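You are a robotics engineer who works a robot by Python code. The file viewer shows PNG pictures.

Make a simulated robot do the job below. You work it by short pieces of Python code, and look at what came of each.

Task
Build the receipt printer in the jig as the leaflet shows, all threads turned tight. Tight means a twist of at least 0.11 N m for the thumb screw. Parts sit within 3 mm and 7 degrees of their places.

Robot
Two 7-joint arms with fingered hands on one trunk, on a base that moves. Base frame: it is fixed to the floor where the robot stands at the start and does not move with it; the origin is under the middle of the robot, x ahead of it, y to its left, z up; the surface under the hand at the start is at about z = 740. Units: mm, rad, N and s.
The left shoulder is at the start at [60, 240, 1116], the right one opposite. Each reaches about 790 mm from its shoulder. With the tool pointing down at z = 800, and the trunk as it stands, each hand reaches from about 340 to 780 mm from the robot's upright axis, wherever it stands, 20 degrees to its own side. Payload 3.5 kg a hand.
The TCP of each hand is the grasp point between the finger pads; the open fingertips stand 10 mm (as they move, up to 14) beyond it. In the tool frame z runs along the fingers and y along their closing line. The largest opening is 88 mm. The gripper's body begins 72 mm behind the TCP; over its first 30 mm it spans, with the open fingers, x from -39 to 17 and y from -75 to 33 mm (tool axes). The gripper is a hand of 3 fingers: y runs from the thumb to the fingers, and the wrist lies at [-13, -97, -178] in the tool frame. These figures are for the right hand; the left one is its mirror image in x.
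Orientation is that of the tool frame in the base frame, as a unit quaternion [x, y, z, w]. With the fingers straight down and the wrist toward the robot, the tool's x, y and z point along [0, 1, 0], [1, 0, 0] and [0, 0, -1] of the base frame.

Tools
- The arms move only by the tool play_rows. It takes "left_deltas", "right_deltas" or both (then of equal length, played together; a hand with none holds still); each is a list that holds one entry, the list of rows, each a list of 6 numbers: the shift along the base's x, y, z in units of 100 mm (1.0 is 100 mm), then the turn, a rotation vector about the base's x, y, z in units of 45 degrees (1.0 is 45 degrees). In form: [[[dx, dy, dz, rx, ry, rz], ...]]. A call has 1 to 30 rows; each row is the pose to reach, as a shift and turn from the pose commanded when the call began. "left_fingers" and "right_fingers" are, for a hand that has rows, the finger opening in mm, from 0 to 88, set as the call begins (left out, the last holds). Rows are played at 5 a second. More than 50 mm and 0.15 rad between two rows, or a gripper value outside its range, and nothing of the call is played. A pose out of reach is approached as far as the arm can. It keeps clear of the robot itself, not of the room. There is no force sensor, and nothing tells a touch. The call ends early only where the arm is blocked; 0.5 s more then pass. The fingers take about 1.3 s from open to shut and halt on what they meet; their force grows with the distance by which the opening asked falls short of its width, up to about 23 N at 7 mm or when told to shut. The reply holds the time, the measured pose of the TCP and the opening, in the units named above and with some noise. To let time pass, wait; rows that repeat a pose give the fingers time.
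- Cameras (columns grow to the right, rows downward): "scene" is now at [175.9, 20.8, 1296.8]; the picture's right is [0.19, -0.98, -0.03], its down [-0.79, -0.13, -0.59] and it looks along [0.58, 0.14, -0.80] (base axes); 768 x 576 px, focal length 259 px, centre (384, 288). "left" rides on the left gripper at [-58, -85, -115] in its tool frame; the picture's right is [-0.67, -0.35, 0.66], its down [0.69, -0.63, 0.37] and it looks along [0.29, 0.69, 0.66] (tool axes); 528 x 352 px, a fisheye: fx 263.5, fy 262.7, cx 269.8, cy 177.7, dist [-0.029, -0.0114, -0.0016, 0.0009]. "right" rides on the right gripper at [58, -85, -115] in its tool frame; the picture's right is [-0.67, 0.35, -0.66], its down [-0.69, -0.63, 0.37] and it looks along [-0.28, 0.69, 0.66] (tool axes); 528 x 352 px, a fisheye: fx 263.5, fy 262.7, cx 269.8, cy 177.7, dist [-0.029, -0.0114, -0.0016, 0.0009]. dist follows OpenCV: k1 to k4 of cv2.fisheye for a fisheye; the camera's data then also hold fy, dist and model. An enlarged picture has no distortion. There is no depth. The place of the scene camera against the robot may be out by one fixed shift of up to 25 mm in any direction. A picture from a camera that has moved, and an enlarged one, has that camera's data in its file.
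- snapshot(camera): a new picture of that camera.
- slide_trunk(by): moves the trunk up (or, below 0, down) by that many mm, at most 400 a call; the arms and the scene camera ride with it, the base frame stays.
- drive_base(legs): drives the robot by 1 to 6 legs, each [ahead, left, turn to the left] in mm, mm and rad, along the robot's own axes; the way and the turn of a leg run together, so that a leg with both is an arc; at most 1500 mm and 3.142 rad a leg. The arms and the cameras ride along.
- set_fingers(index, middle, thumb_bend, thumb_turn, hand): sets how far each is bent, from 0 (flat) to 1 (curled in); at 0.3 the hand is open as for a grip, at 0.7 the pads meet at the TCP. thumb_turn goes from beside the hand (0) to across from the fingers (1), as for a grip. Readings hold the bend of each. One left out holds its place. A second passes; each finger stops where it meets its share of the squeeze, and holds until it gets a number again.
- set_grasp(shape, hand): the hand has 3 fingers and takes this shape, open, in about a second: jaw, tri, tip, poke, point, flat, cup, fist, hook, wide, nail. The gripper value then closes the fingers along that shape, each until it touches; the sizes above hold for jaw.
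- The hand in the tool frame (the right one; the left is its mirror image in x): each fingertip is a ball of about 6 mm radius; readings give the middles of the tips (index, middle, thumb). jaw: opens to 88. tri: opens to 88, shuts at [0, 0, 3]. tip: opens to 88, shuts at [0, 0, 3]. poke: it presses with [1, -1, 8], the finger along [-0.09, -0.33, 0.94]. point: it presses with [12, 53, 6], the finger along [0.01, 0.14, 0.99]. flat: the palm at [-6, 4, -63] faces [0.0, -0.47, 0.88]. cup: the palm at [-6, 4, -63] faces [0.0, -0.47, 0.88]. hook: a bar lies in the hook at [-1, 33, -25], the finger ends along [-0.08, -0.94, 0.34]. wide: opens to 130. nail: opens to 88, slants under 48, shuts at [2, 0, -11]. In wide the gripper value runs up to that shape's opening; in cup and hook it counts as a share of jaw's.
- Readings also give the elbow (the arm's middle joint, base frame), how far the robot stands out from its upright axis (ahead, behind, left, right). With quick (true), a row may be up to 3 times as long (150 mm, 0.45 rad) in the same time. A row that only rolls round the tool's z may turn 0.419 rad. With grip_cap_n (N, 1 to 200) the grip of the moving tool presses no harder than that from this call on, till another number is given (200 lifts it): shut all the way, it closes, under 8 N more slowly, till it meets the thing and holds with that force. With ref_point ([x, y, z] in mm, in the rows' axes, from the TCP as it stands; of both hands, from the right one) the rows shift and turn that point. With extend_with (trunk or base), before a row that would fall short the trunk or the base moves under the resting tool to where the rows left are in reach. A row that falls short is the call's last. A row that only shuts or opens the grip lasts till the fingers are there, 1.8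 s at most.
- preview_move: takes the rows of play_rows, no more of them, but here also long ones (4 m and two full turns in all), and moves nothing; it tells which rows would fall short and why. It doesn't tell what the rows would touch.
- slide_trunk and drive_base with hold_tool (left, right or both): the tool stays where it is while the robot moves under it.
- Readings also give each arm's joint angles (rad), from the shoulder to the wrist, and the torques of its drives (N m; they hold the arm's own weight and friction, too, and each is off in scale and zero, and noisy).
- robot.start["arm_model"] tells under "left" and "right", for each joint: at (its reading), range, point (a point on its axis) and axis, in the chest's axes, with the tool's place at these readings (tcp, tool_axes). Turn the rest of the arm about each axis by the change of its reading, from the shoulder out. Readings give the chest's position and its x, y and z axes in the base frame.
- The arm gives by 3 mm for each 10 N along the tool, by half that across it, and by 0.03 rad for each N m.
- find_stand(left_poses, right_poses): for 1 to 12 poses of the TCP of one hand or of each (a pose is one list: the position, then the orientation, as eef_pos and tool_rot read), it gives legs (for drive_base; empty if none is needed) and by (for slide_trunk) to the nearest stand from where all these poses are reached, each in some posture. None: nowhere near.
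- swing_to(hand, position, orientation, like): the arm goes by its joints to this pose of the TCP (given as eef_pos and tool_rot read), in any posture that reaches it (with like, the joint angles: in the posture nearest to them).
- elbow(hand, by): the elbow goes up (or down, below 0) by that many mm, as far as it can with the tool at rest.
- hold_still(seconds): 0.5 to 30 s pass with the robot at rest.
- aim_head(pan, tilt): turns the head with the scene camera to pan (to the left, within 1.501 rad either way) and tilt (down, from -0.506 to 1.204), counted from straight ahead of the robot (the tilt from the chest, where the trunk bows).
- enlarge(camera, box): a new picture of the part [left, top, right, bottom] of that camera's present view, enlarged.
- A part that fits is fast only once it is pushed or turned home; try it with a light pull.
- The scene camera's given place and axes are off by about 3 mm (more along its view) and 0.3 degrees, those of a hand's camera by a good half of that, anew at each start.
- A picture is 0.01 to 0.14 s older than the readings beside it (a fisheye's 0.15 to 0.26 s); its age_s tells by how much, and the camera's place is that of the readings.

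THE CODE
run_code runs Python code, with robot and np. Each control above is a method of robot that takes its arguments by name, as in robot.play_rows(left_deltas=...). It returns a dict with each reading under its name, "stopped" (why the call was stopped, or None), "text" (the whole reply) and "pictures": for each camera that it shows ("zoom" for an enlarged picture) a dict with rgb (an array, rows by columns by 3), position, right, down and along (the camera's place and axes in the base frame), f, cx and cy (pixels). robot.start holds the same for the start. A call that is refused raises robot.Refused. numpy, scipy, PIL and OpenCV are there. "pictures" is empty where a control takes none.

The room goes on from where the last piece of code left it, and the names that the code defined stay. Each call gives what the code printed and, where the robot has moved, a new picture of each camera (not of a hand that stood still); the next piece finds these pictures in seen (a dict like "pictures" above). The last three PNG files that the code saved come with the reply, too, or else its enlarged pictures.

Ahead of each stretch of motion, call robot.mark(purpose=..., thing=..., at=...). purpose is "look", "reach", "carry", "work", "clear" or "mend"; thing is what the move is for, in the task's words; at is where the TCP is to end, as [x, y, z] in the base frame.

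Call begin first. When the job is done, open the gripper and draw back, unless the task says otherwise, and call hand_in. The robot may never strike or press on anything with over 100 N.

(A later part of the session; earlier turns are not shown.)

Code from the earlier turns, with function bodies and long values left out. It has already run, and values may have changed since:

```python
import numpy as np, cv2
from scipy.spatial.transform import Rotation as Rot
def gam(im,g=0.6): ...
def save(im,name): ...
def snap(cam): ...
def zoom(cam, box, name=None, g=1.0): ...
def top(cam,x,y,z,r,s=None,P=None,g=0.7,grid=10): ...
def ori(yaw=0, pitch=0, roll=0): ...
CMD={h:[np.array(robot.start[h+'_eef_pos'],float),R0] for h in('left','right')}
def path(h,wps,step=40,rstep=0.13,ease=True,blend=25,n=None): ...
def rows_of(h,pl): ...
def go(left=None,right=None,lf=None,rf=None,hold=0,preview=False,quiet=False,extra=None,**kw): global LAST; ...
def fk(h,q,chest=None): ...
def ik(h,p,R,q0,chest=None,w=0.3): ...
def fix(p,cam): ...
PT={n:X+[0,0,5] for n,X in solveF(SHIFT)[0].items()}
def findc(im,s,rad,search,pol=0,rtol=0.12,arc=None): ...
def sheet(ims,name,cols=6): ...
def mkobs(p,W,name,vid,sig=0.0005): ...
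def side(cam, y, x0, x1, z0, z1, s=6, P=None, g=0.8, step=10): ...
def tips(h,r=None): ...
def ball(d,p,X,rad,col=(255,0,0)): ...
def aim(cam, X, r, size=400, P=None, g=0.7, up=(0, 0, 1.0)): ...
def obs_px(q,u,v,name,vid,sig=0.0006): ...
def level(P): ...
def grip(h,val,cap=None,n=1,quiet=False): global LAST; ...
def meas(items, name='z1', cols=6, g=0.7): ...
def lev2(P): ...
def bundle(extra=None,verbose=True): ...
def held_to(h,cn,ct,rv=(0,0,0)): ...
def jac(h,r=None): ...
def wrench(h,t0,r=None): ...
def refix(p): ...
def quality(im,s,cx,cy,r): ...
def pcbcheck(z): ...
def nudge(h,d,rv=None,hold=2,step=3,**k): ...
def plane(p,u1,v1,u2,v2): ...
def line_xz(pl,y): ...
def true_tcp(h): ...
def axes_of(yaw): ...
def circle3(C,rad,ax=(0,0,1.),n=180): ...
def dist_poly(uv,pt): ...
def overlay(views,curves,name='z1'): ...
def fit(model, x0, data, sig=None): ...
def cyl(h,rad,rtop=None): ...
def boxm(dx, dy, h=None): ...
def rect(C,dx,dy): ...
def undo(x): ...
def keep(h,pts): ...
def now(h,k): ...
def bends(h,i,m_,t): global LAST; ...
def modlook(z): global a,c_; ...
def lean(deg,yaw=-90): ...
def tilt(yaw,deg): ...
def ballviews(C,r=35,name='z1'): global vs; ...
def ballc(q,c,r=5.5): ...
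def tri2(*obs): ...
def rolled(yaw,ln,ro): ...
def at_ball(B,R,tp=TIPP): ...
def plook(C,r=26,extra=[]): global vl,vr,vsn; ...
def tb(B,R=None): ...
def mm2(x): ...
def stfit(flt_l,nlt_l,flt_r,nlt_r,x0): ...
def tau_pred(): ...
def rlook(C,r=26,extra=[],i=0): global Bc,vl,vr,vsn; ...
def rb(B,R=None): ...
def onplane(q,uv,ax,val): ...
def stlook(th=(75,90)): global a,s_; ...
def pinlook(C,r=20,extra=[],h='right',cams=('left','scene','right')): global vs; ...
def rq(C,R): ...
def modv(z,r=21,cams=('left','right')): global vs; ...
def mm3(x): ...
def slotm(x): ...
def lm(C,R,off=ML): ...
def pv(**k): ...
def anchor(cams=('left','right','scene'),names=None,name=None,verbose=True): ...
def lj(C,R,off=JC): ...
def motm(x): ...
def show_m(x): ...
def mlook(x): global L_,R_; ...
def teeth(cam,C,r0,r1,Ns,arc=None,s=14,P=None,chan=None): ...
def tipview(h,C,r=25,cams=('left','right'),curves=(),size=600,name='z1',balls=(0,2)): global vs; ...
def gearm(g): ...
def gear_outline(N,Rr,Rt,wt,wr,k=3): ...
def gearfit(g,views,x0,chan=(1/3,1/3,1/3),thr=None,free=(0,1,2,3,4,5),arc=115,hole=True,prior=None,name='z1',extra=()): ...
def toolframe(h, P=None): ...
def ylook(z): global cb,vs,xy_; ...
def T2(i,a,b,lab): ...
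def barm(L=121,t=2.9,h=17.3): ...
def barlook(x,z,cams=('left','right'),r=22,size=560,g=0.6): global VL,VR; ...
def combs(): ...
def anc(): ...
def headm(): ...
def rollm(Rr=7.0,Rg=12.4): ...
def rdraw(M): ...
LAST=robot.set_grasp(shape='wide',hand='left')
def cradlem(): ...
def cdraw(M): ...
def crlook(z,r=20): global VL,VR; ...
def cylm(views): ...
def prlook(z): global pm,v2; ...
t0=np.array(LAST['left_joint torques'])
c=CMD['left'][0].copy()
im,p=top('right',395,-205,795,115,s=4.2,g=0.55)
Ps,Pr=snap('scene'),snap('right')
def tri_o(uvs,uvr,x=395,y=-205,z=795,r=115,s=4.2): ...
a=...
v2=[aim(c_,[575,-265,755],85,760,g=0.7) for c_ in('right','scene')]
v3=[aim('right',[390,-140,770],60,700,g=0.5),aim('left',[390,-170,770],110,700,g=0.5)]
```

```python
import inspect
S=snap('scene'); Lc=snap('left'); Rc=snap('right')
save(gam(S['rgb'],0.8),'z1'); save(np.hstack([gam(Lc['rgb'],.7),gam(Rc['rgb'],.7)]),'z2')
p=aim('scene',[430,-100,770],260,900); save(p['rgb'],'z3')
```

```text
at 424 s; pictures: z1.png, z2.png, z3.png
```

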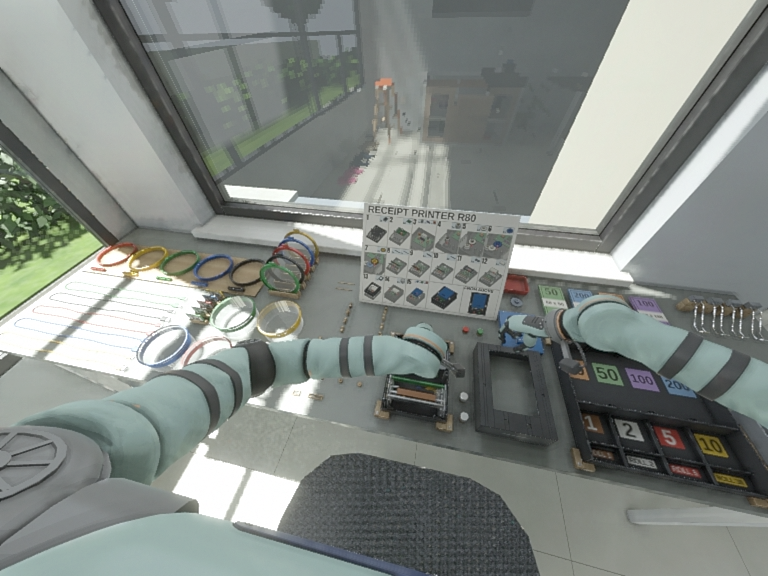

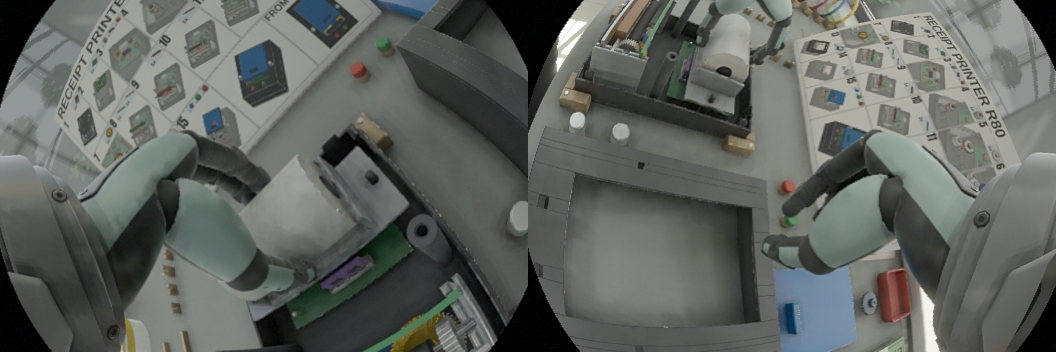

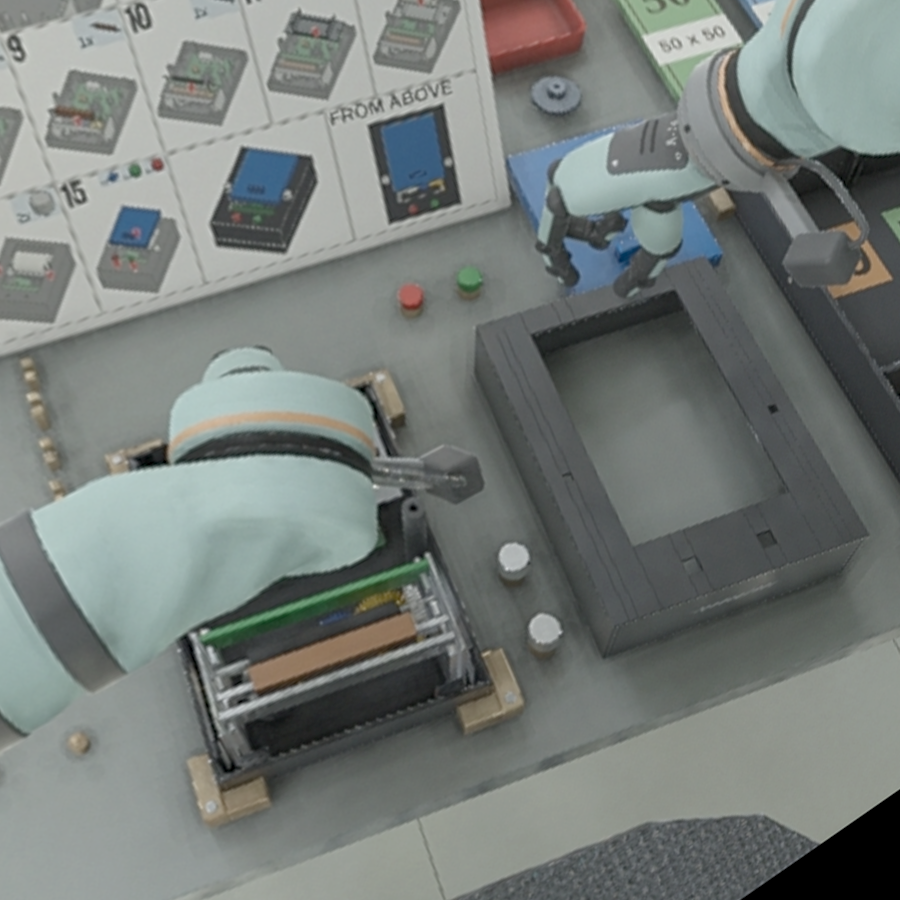

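```python
robot.mark(purpose='clear',thing='paper roll',at=[440,0,868])
grip('left',62,cap=8)
p,R=CMD['left']
go(left=[(p+[0,0,25],R),(np.array([432,0,868.]),ori(-8))],step=14,hold=2)
anc()
VA=[aim(c,[420,0,795],110,700) for c in('scene','right')]
save(np.hstack([q['rgb'] for q in VA]),'z1')
```

```text
left t 425.0 pos [440.4  -0.  803. ] err [0.6 0.2 0.1] rot err [-0.07 -0.09 -0.03] open 60.9 tips [[-5.0, 37.7, 3.2], [9.2, 36.8, 2.7], [0.2, -38.2, 1.7]]
left t 427.0 pos [431.7  -0.9 867.6] err [-0.3 -0.9 -0.4] rot err [ 0.24 -0.1   0.13] open 60.6 tips [[-5.0, 37.7, 3.2], [9.2, 36.8, 2.7], [0.2, -38.2, 1.7]]
at 427 s; pictures: scene, left, z1.png
```

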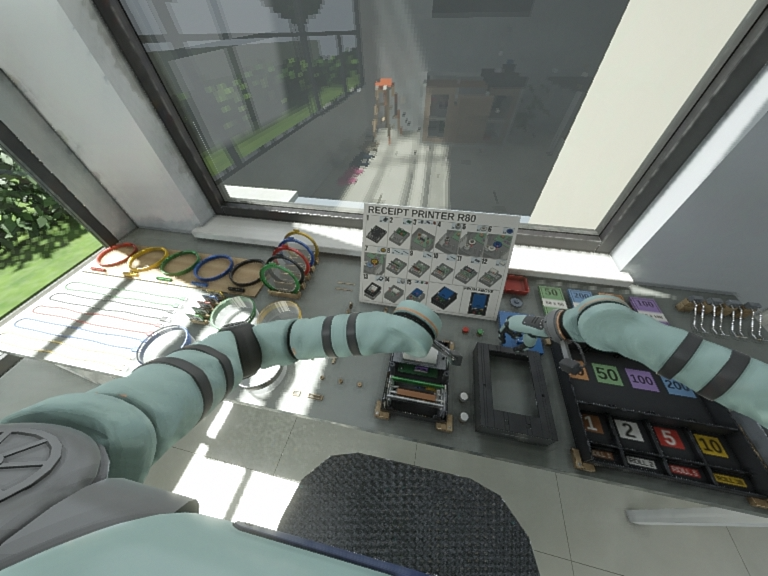

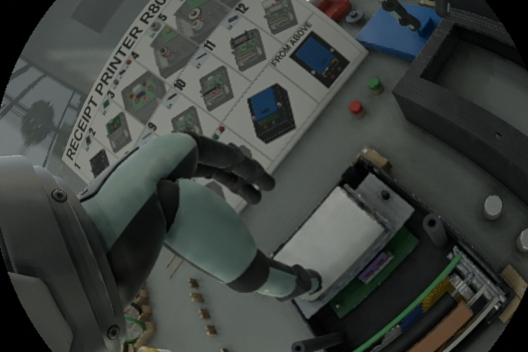

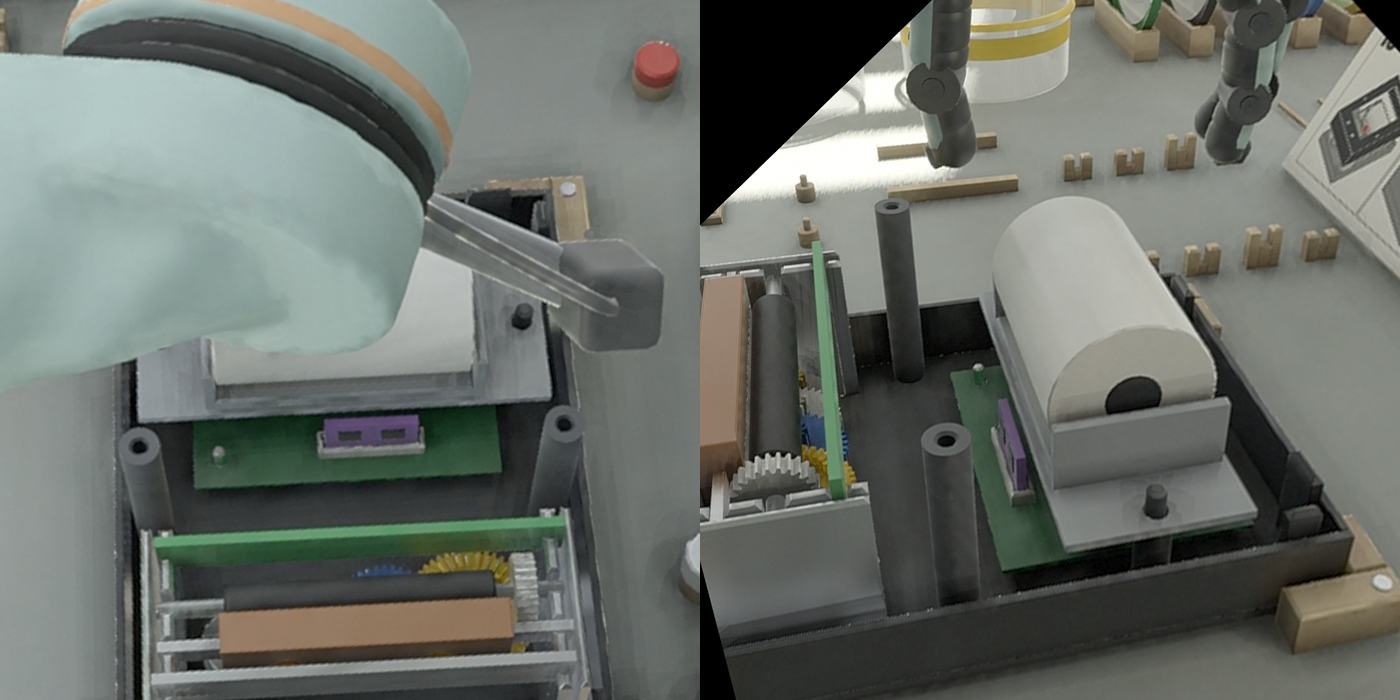

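```python
def leaf(cam,y,z,r,size=500):
    X=np.array([602.5+0.57*(z-740),y,z]); return aim(cam,X,r,size)
ims=[leaf('right',y,775,42)['rgb'] for y in (180,110,40)]
ims2=[leaf('left',y,775,r)['rgb'] for y,r in ((35,40),(-50,45),(-145,45))]
save(np.vstack([np.hstack(ims),np.hstack(ims2)]),'z1')
VA=[aim('scene',[391,-300,770],120,700),aim('right',[391,-290,770],90,700)]
save(np.hstack([q['rgb'] for q in VA]),'z2')
```

```text
at 427 s; pictures: z1.png, z2.png
```

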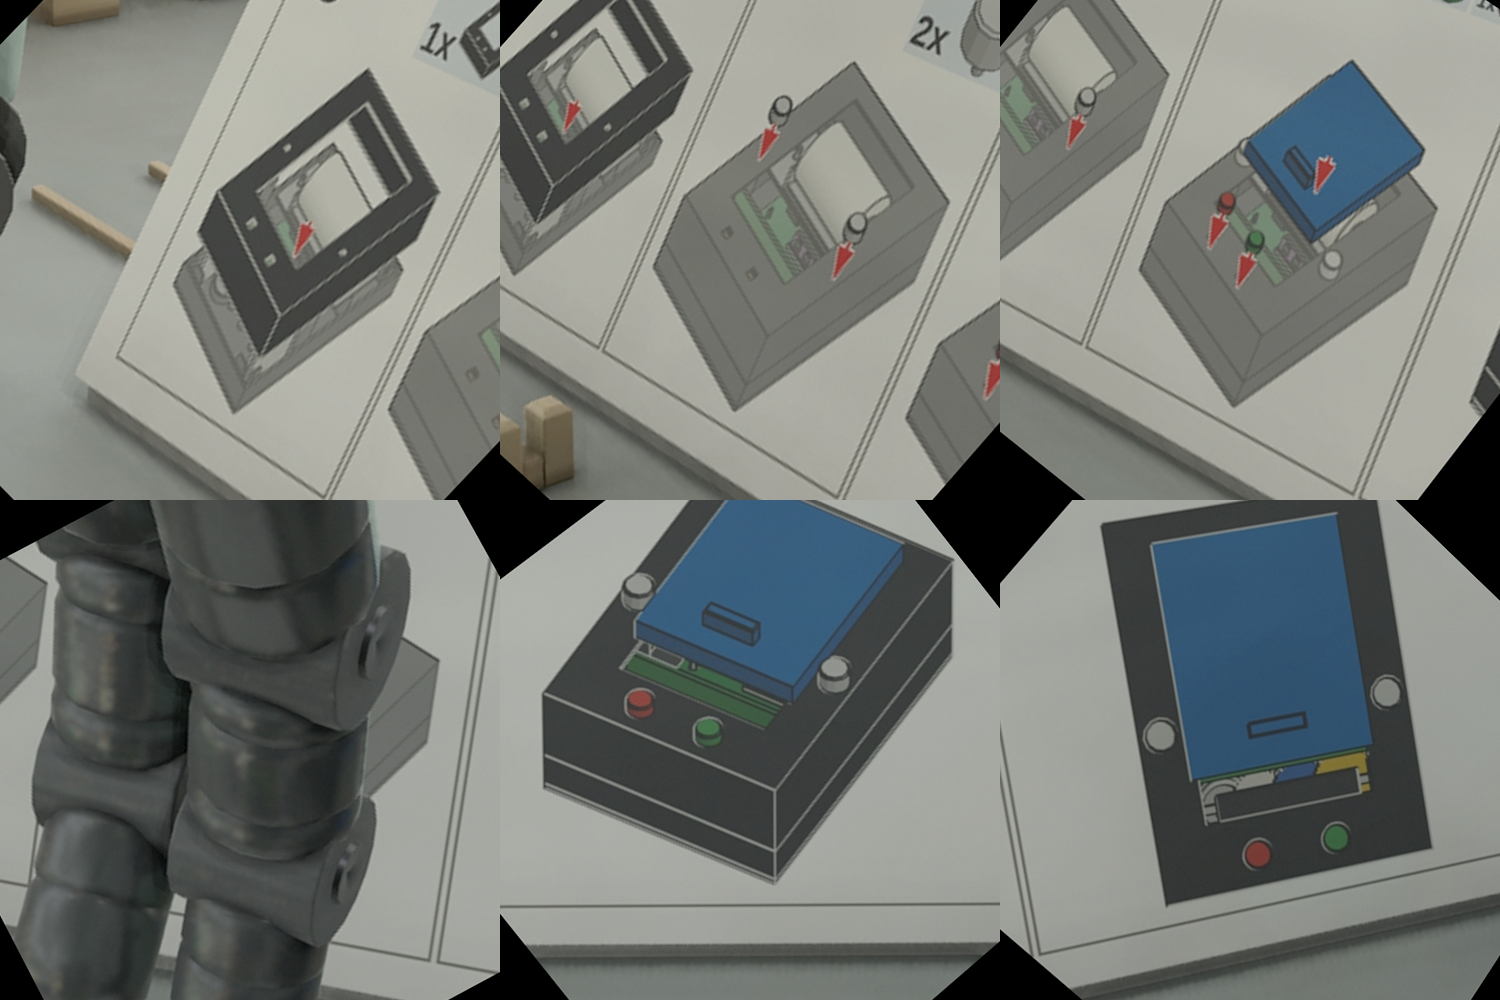

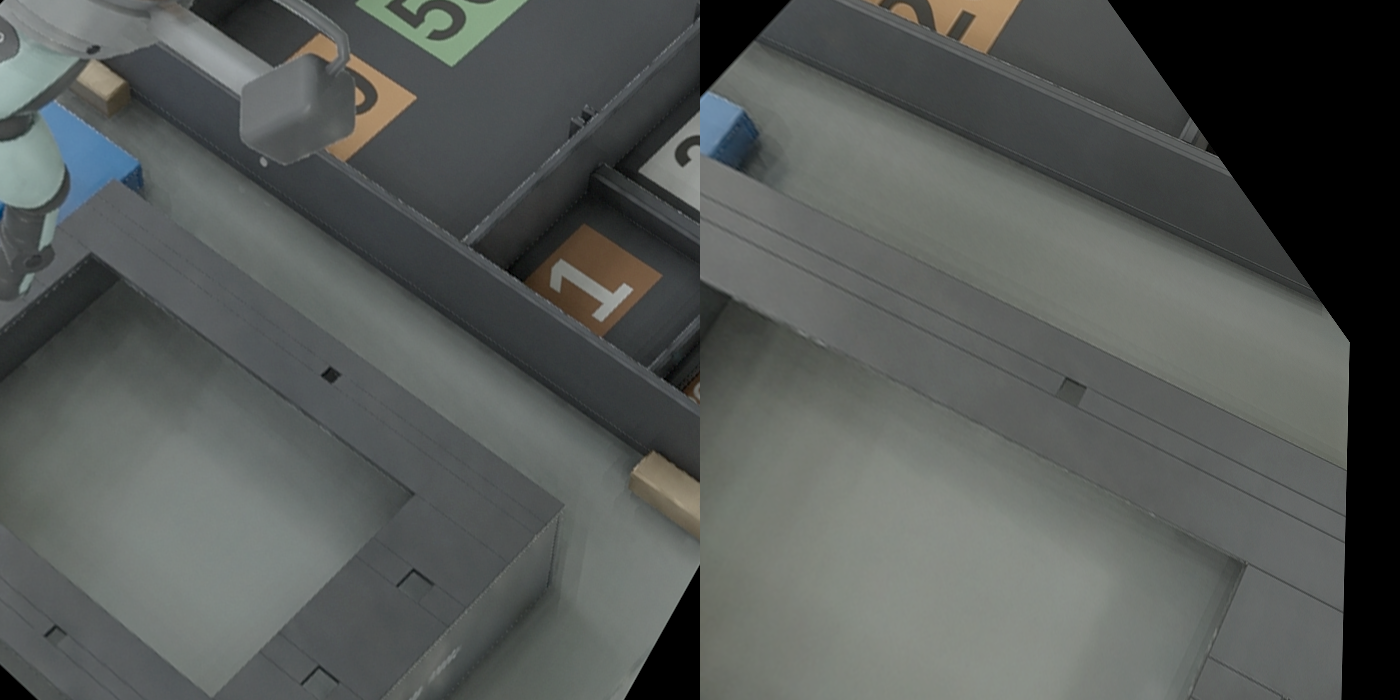

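```python
b=onplane(VA[0],(400,312),2,740); print('tray wall bottom',b.round(1)); print('top',onplane(VA[0],(400,200),1,b[1]).round(1))
b=onplane(VA[1],(300,153),2,740); print('tray wall bottom',b.round(1)); print('top',onplane(VA[1],(300,68),1,b[1]).round(1))
cs=[(291.5,-73.5),(491.5,-73.5),(291.5,76.5),(491.5,76.5)]
VA=[aim('right',[x,y,770],22,400) for x,y in cs[:2]]+[aim('scene',[x,y,770],22,400) for x,y in cs[2:3]]+[aim('right',[491.5,76.5,770],22,400)]
VB=[aim('left',[x,y,770],22,400) for x,y in cs[:2]]+[aim('left',[x,y,770],22,400) for x,y in cs[2:3]]+[aim('scene',[291.5,-73.5,770],22,400)]
save(np.vstack([np.hstack([gam(q['rgb'],.8) for q in VA]),np.hstack([gam(q['rgb'],.8) for q in VB])]),'z1')
```

```text
tray wall bottom [ 401.5 -339.9  740. ]
top [ 403.1 -339.9  804.4]
tray wall bottom [ 439.8 -349.7  740. ]
top [ 436.8 -349.7  785. ]
at 427 s; pictures: z1.png
```

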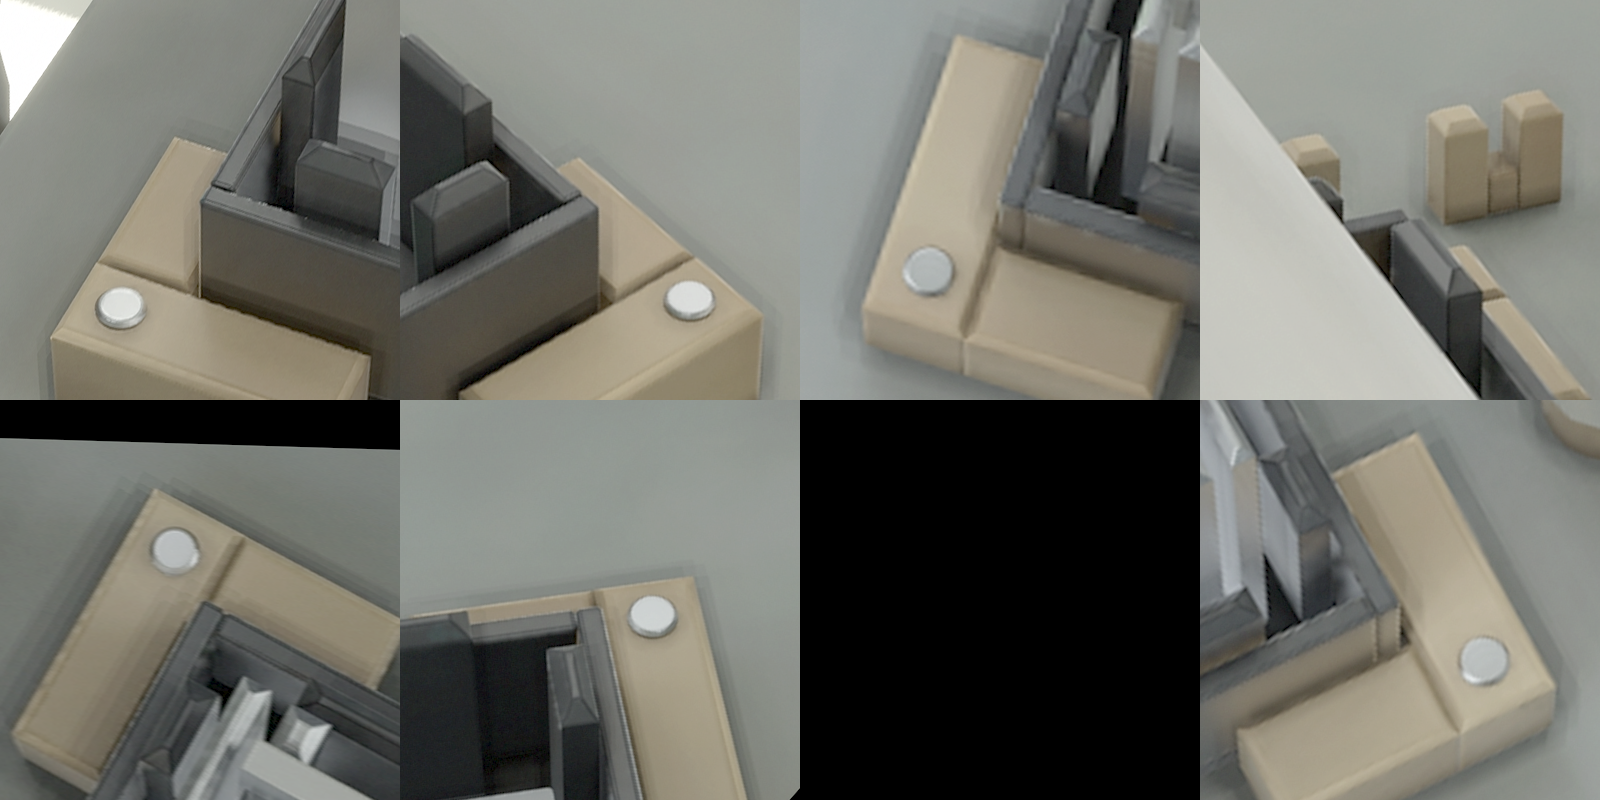

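```python
X,e=tri2((VA[0],(202,202)),(VB[0],(203,203)),(VB[3],(199,207))); print('FR',X.round(2),e)
X,e=tri2((VA[1],(198,207)),(VB[1],(200,208))); print('BR',X.round(2),e)
print('FL',onplane(VA[2],(200,207),2,769.3).round(2))
gl=np.array([386.5,-152.4,787.8]); gr=np.array([386.5,-276.4,787.8]); RL=ori(-90); RR=ori(90)
sh=np.array([0.35,215.75,0])
wl=[(np.array([400,-115,858.]),ori(-70)),(gl+[0,0,22],RL),(gl,RL),(gl+[0,0,100],RL),(gl+sh+[0,0,100],RL),(gl+sh+[0,0,29],RL)]
wr=[(np.array([400,-268,845.]),ori(82)),(gr+[0,0,22],RR),(gr,RR),(gr+[0,0,100],RR),(gr+sh+[0,0,100],RR),(gr+sh+[0,0,29],RR)]
def rows_wp(h,w): return [rows_of(h,[(p,(R*CMD[h][1].inv()).as_rotvec()) for p,R in w])]
r=robot.preview_move(left_deltas=rows_wp('left',wl),right_deltas=rows_wp('right',wr)); print(r['text'][:900])
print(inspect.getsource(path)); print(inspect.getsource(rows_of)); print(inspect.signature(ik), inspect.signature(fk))
print({k:(v if 'range' in k else None) for k,v in robot.start['arm_model']['right'].items()} if isinstance(robot.start['arm_model']['right'],dict) else robot.start['arm_model']['right'])
```

```text
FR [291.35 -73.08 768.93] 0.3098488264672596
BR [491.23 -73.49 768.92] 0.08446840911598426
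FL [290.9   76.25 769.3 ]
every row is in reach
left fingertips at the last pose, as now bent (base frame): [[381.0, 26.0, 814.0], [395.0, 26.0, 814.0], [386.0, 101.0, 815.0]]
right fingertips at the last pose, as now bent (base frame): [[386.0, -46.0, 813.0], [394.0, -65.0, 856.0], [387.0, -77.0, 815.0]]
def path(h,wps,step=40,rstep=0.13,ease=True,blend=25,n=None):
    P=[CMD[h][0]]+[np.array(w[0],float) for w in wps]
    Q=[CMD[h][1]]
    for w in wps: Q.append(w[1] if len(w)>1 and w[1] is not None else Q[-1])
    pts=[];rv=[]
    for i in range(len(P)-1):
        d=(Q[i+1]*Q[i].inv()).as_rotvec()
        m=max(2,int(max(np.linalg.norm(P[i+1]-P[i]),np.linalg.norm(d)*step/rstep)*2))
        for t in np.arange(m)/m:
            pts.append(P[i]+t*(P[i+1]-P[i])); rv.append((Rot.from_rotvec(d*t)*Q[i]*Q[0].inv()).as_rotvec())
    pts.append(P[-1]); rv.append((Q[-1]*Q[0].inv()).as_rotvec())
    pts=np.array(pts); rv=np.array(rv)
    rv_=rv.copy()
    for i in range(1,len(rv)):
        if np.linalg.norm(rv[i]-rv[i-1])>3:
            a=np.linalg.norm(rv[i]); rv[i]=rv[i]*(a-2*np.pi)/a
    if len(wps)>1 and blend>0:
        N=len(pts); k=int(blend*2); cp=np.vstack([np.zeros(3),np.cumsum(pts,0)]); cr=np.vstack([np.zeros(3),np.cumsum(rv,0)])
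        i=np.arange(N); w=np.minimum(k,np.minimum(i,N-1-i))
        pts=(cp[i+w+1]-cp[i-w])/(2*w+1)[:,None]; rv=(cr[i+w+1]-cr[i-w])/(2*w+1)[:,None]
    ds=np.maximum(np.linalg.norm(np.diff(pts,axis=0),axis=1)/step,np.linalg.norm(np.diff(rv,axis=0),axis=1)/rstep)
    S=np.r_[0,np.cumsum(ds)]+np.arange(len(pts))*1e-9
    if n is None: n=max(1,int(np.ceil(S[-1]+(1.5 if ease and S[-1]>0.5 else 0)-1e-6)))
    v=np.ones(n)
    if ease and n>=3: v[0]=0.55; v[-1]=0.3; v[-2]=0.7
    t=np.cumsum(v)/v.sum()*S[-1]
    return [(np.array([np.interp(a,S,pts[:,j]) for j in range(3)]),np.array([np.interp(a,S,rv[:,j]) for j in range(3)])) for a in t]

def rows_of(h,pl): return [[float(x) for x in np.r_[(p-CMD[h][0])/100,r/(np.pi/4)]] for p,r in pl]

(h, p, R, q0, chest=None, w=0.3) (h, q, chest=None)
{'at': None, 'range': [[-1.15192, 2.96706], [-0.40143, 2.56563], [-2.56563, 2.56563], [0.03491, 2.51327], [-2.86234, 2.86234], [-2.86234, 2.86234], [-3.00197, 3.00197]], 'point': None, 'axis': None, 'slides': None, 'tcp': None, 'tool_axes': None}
at 427 s; pictures: scene
```

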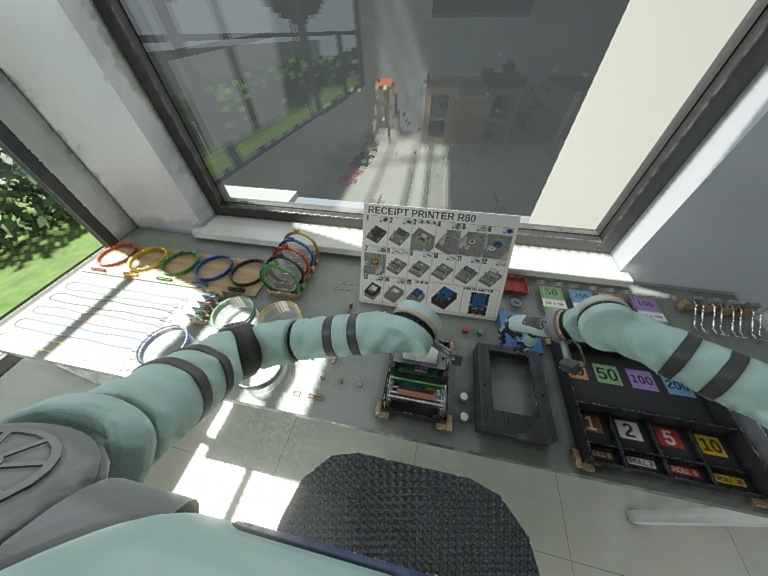

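```python
print({k:np.round(v,2).tolist() for k,v in PT.items() if 'nail' in k or 'screw' in k or 'post' in k})
for h,w in(('left',wl),('right',wr)):
    q=np.array(LAST[h+'_joints']) if h+'_joints' in LAST else None
    if q is None: print([k for k in LAST.keys()]); break
    print(h,q)
    for p,R in w:
        r=ik(h,p,R,q); q=np.array(r[0] if isinstance(r,tuple) else r); print('  ',p.round(0),np.round(q,2), r[1:] if isinstance(r,tuple) else '')
```

```text
{'postL': [379.6, 64.45, 818.25], 'postR': [379.45, -61.5, 818.25], 'nailBR': [498.44, -81.03, 756.31], 'nailFR': [284.73, -80.48, 756.37], 'nailFL': [285.09, 82.86, 756.36], 'screwA': [356.61, -111.25, 764.24], 'screwB': [311.3, -110.82, 764.94]}
['stopped', 'text', 'clock', 'left_eef_pos', 'left_tool_rot', 'left_opening', 'left_shape', 'left_bend', 'left_fingertips', 'left_joint angles', 'left_joint torques', 'left_elbow', 'right_eef_pos', 'right_tool_rot', 'right_opening', 'right_shape', 'right_bend', 'right_fingertips', 'right_joint angles', 'right_joint torques', 'right_elbow', "left joints allow a turn about the tool's z of", 'trunk travel left (down, up)', 'robot x, y, heading', 'stands out', 'chest position', 'chest axes', 'head pan, tilt', 'pictures']
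at 427 s; pictures: none, as the robot has not moved
```

```python
for h,w in(('left',wl),('right',wr)):
    q=np.array(LAST[h+'_joint angles'])
    print(h,q)
    for p,R in w:
        r=ik(h,p,R,q); q=np.array(r[0] if isinstance(r,tuple) else r); print('  ',p.round(0),np.round(q,2), r[1:] if isinstance(r,tuple) else '')
```

```text
left [ 0.836  0.41  -1.07   1.897  0.86  -1.897  1.822]
   [ 400. -115.  858.] [ 1.06  0.33 -1.23  1.6   1.17 -1.09  0.53] (np.float64(9.480416333611955e-06), np.float64(0.728664117687891))
   [ 386. -152.  810.] [ 1.09  0.17 -1.3   1.28  1.47 -0.92 -0.11] (np.float64(4.25534303335008e-05), np.float64(0.5680358521113585))
   [ 386. -152.  788.] [ 1.06  0.14 -1.32  1.21  1.47 -0.88 -0.18] (np.float64(5.304888695360763e-05), np.float64(0.5399190379941545))
   [ 386. -152.  888.] [ 1.2   0.24 -1.24  1.47  1.53 -1.07  0.08] (np.float64(2.734744607197943e-05), np.float64(0.644536149738405))
   [387.  63. 888.] [ 0.8   0.78 -0.91  1.91  1.71 -1.28 -0.17] (np.float64(2.2378515766954978e-05), np.float64(0.5998981910802352))
   [387.  63. 817.] [ 0.65  0.66 -0.88  1.76  1.6  -1.25 -0.35] (np.float64(1.7869892574126875e-05), np.float64(0.7522828405328192))
right [ 0.75   1.082 -0.984  1.808  1.494 -0.846  0.047]
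   [ 400. -268.  845.] [ 0.38  1.04 -0.51  1.76  1.98 -1.33 -0.67] (np.float64(0.0019562386964950456), np.float64(0.7533443397101622))
   [ 386. -276.  810.] [ 0.29  0.86 -0.35  1.66  1.96 -1.59 -0.8 ] (np.float64(0.00023538956935340778), np.float64(0.8516030375977608))
   [ 386. -276.  788.] [ 0.28  0.8  -0.33  1.6   1.92 -1.6  -0.85] (np.float64(6.452751762593172e-05), np.float64(0.9105283982226096))
   [ 386. -276.  888.] [ 0.35  1.03 -0.34  1.83  2.12 -1.62 -0.63] (np.float64(0.0001150482049586514), np.float64(0.6881555527230017))
   [387. -61. 888.] [ 0.82  0.77 -0.93  1.91  1.7  -1.27 -0.16] (np.float64(2.1593158008898363e-05), np.float64(0.6039812280488304))
   [387. -61. 817.] [ 0.66  0.66 -0.89  1.76  1.59 -1.25 -0.33] (np.float64(1.7200125829181436e-05), np.float64(0.7556890944180759))
at 427 s; pictures: none, as the robot has not moved
```

```python
robot.mark(purpose='reach',thing='cover',at=gr.tolist())
LAST=robot.set_grasp(shape='jaw',hand='right')
go(left=wl[:1]+[(gl+[0,0,24],RL)],right=wr[:1]+[(gr+[0,0,24],RR)],lf=42,rf=42,hold=2,step=35,extra=dict(grip_cap_n=6))
print(LAST['left_joint angles'],LAST['right_joint angles'])
def coverm(x):
    # x: top centre xyz, euler xyz
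    C=np.array(x[:3]); R=Rot.from_euler('xyz',x[3:6],degrees=True); H=51.4
    f=lambda a,b,c=0:C+R.apply([a,b,-c]); ln=lambda a,b:np.linspace(a,b,40)
    d={}
    for nx,a in(('F',-100),('B',100)):
        for ny,b in(('L',75),('R',-75)):
            d[nx+ny+'t']=f(a,b); d[nx+ny+'b']=f(a,b,H); d[nx+ny]=ln(f(a,b),f(a,b,H))
            d['w'+nx+ny]=f(-62 if a<0 else 83.3,47*np.sign(b))
    for k,(a,b) in dict(F=('FL','FR'),B=('BL','BR'),L=('FL','BL'),R=('FR','BR')).items():
        d[k+'t']=ln(d[a+'t'],d[b+'t']); d[k+'b']=ln(d[a+'b'],d[b+'b']); d['w'+k]=ln(d['w'+a],d['w'+b])
    for k,(a,b,s) in dict(sL=(-12,63,2.5),sR=(-12,-63,2.5),bL=(-83.1,22,4.25),bR=(-83.1,-22,4.25)).items():
        d[k]=f(a,b); d[k+'q']=np.array([f(a+i*s,b+j*s) for i,j in((1,1),(1,-1),(-1,-1),(-1,1),(1,1))])
    d['curves']=[d[k] for k in('Ft','Bt','Lt','Rt','Fb','Lb','Rb','Bb','FL','FR','BL','BR','wF','wB','wL','wR','sLq','sRq','bLq','bRq')]
    d['cb']=f(0,0,H)
    return d
xc=np.array([391.3,-214.3,791.5,0,0,0])
anchor()
```

```text
left t 431.9 pos [ 385.9 -152.9  812.7] err [-0.6 -0.5  0.9] rot err [ 0.11  0.23 -0.11] open 42.4 tips [[-4.6, 27.1, 3.7], [9.3, 26.9, 2.9], [-0.4, -28.0, 3.5]]
right t 431.9 pos [ 385.7 -277.5  812.8] err [-0.8 -1.1  1. ] rot err [-0.11  0.11 -0.  ] open 41.8 tips [[4.4, 27.0, 3.3], [-8.0, 27.7, 3.5], [0.0, -27.5, 2.0]]
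[1.108, 0.176, -1.316, 1.306, 1.473, -0.922, -0.08] [0.557, 1.187, -0.888, 1.698, 2.143, -1.101, -1.002]
left anchors ['nailFR', 'screwA', 'screwB'] corr [ 0.68 -1.88 -1.65] [ 0.2  0.6 -0.7] res [0.06 0.1  0.09]
right anchors ['postL', 'postR', 'nailFL'] corr [-0.46  0.26 -0.8 ] [ 1.6  0.  -0. ] res [0.08 0.07 0.05]
scene anchors ['postL', 'nailFL', 'nailFR', 'screwA', 'screwB'] corr [-0.03  0.08 -0.05] [-0.1  0.1  0.2] res [0.01 0.01 0.03 0.03 0.09]
at 432 s; pictures: scene, right, left, 6020_zoom.png, 6021_zoom.png, 6022_zoom.png
```

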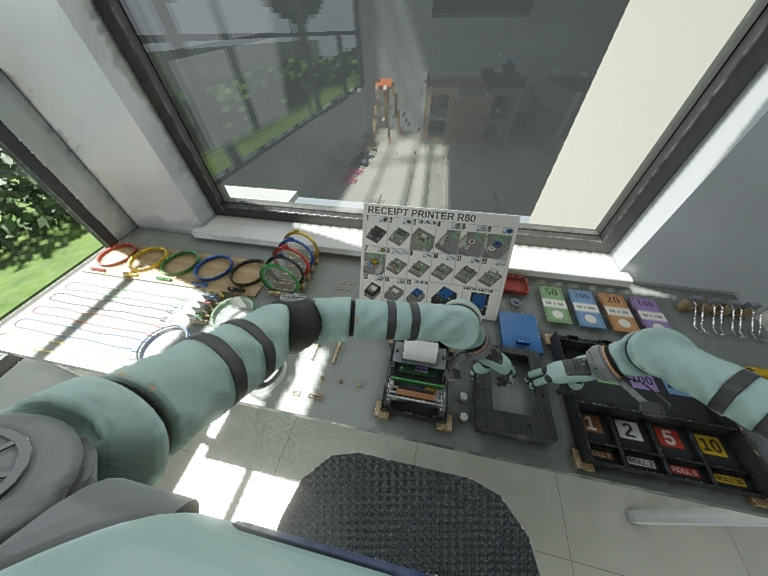

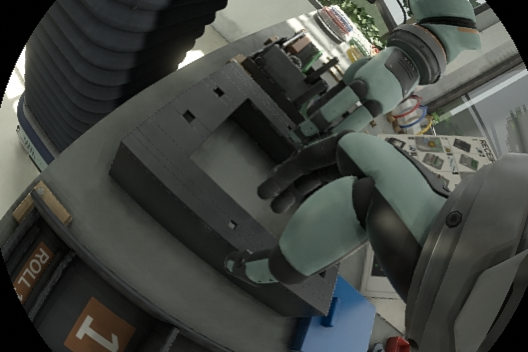

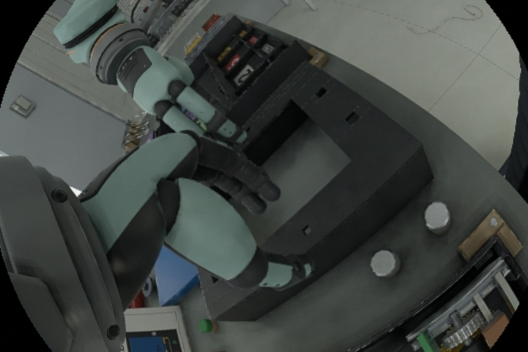

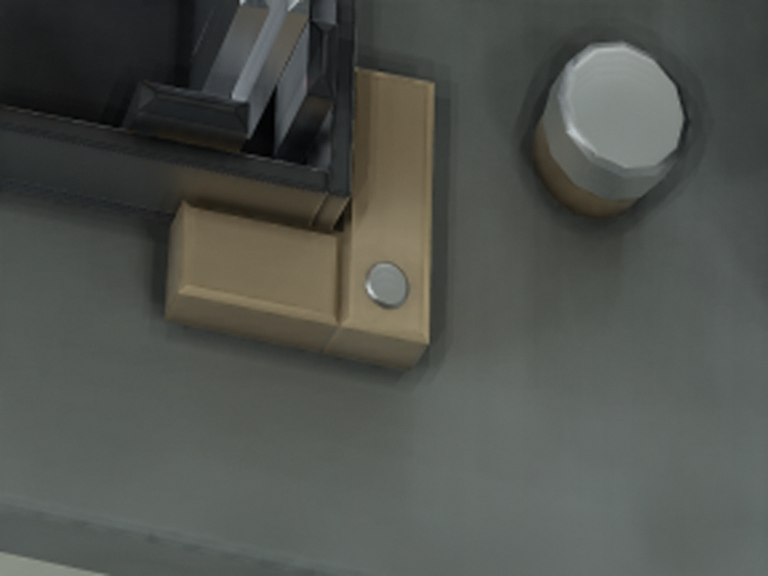

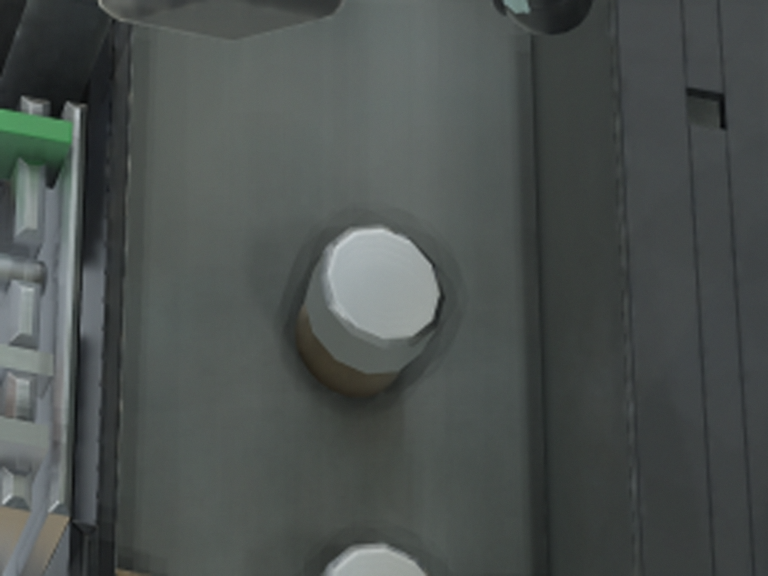

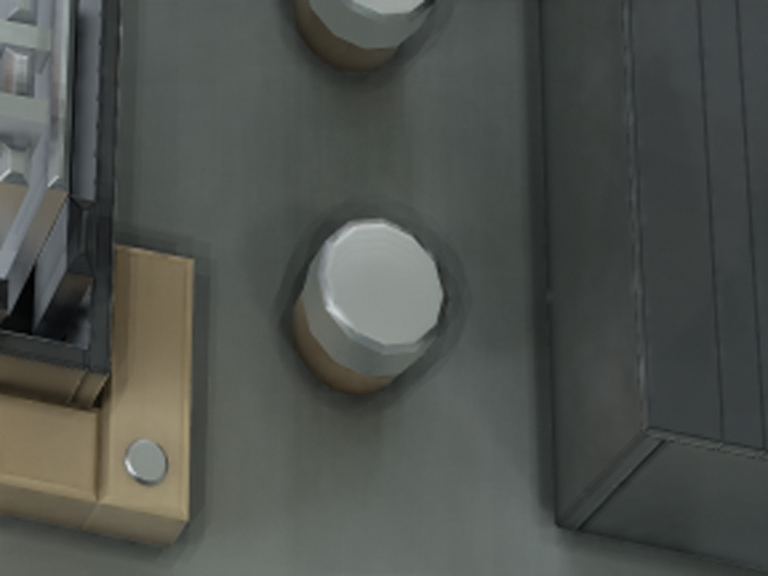

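```python
M=coverm(xc); cv=[(c,(255,0,0)) for c in M['curves']]
tipview('left',[386,-152,797],50,('left','right'),cv,700,'z1',(0,1,2))
tipview('right',[386,-276,797],50,('left','right'),cv,700,'z2',(0,1,2))
overlay([aim(c,[391,-214,775],125,780,g=0.6) for c in('left','right')],cv,'z3')
```

```text
true tcp [ 383.6 -152.7  814. ] tips [[378.9, -179.8, 810.2], [392.8, -179.6, 811.0], [383.2, -124.7, 810.5]]
true tcp [ 385.2 -278.2  813. ] tips [[380.8, -251.2, 809.6], [393.2, -250.5, 809.4], [385.2, -305.7, 811.0]]
at 432 s; pictures: z1.png, z2.png, z3.png
```

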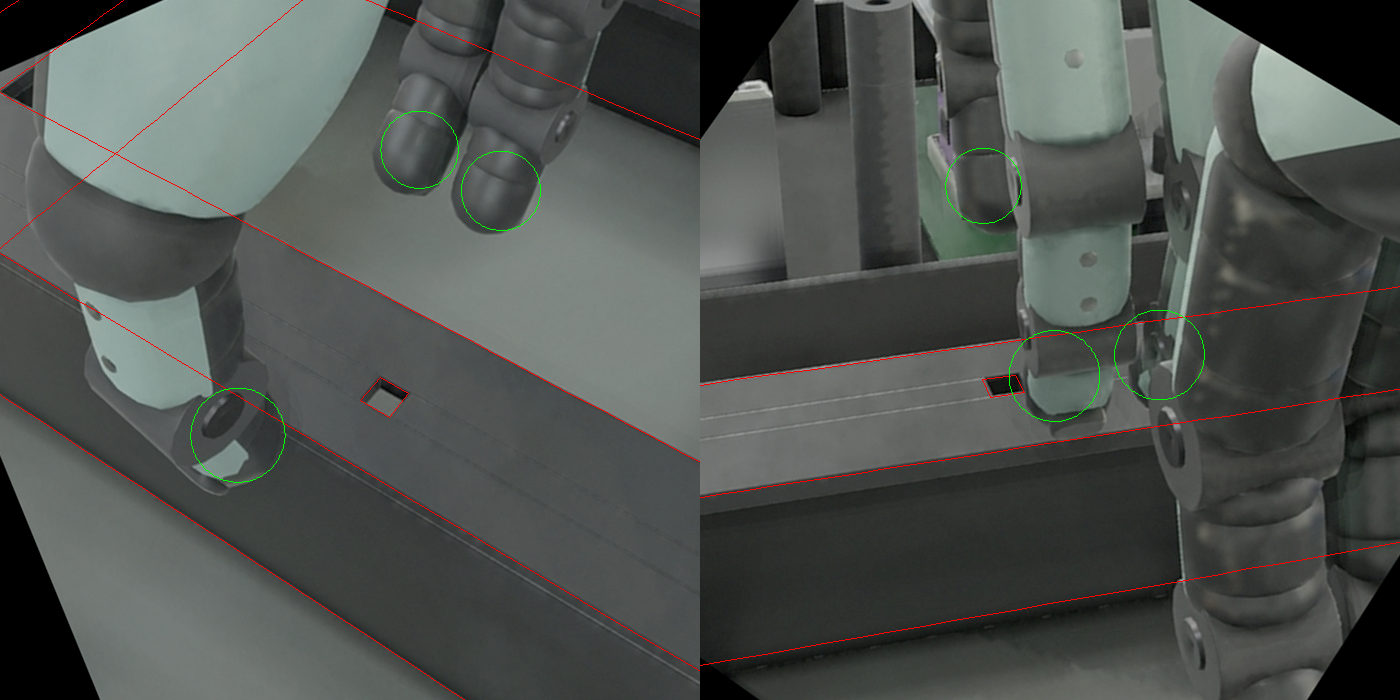

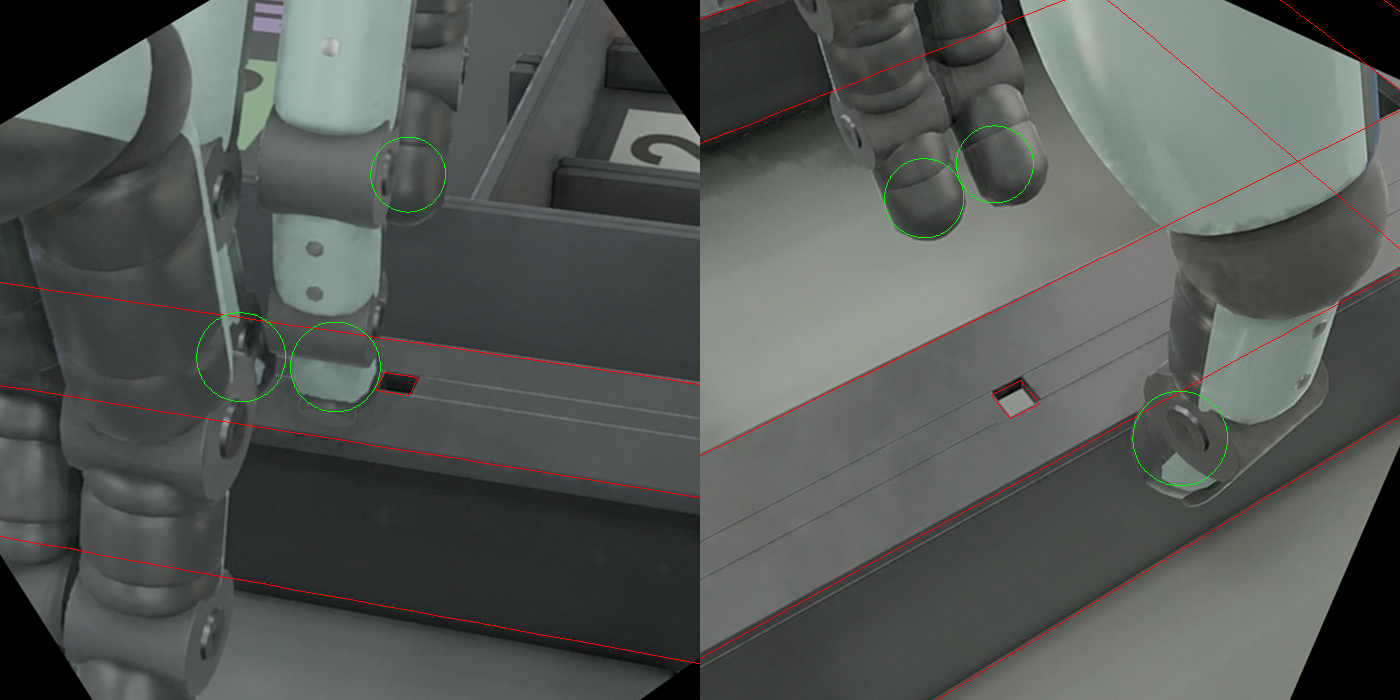

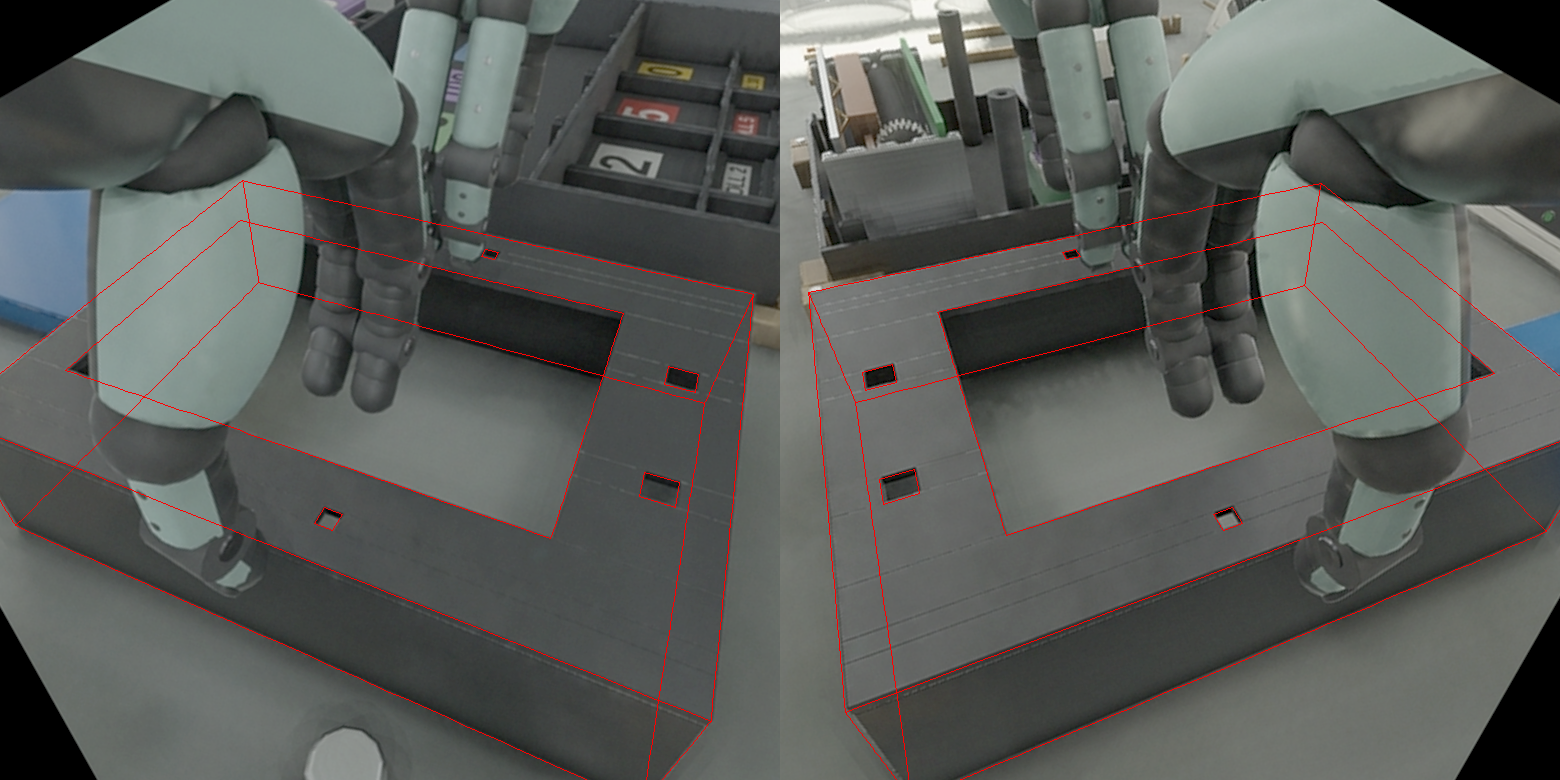

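```python
go(left=[(CMD['left'][0]+[2.3,0.2,-25.7],None)],right=[(CMD['right'][0]+[1.0,1.4,-24.8],None)],step=12,hold=2)
anchor()
tipview('left',[386,-152,790],40,('left','right'),cv,600,'z1',(0,1,2))
tipview('right',[386,-276,790],40,('left','right'),cv,600,'z2',(0,1,2))
```

```text
left t 433.2 pos [ 389.4 -151.7  785.2] err [ 0.6  0.5 -0.9] rot err [ 0.11  0.34 -0.11] open 42.4 tips [[-4.6, 27.1, 3.7], [9.3, 26.9, 2.9], [-0.4, -28.0, 3.5]]
right t 433.2 pos [ 386.9 -274.4  786.7] err [-0.6  0.6 -0.3] rot err [-0.    0.11 -0.  ] open 41.8 tips [[4.4, 27.0, 3.3], [-8.0, 27.7, 3.5], [0.0, -27.5, 2.0]]
left anchors ['screwA', 'screwB', 'nailFR'] corr [-0.23 -3.33 -1.68] [ 0.1  0.3 -0.8] res [0.04 0.29 0.13]
right anchors []
scene anchors ['postL', 'nailFL', 'nailFR', 'screwA', 'screwB'] corr [-0.03  0.03 -0.09] [-0.1  0.1  0.1] res [0.   0.01 0.04 0.06 0.08]
true tcp [ 386.8 -152.7  787.7] tips [[382.1, -179.8, 783.9], [396.0, -179.6, 784.6], [386.4, -124.7, 784.2]]
true tcp [ 386.9 -274.4  786.7] tips [[382.5, -247.4, 783.4], [394.9, -246.7, 783.2], [386.9, -301.9, 784.7]]
at 433 s; pictures: scene, right, left, z1.png, z2.png
```

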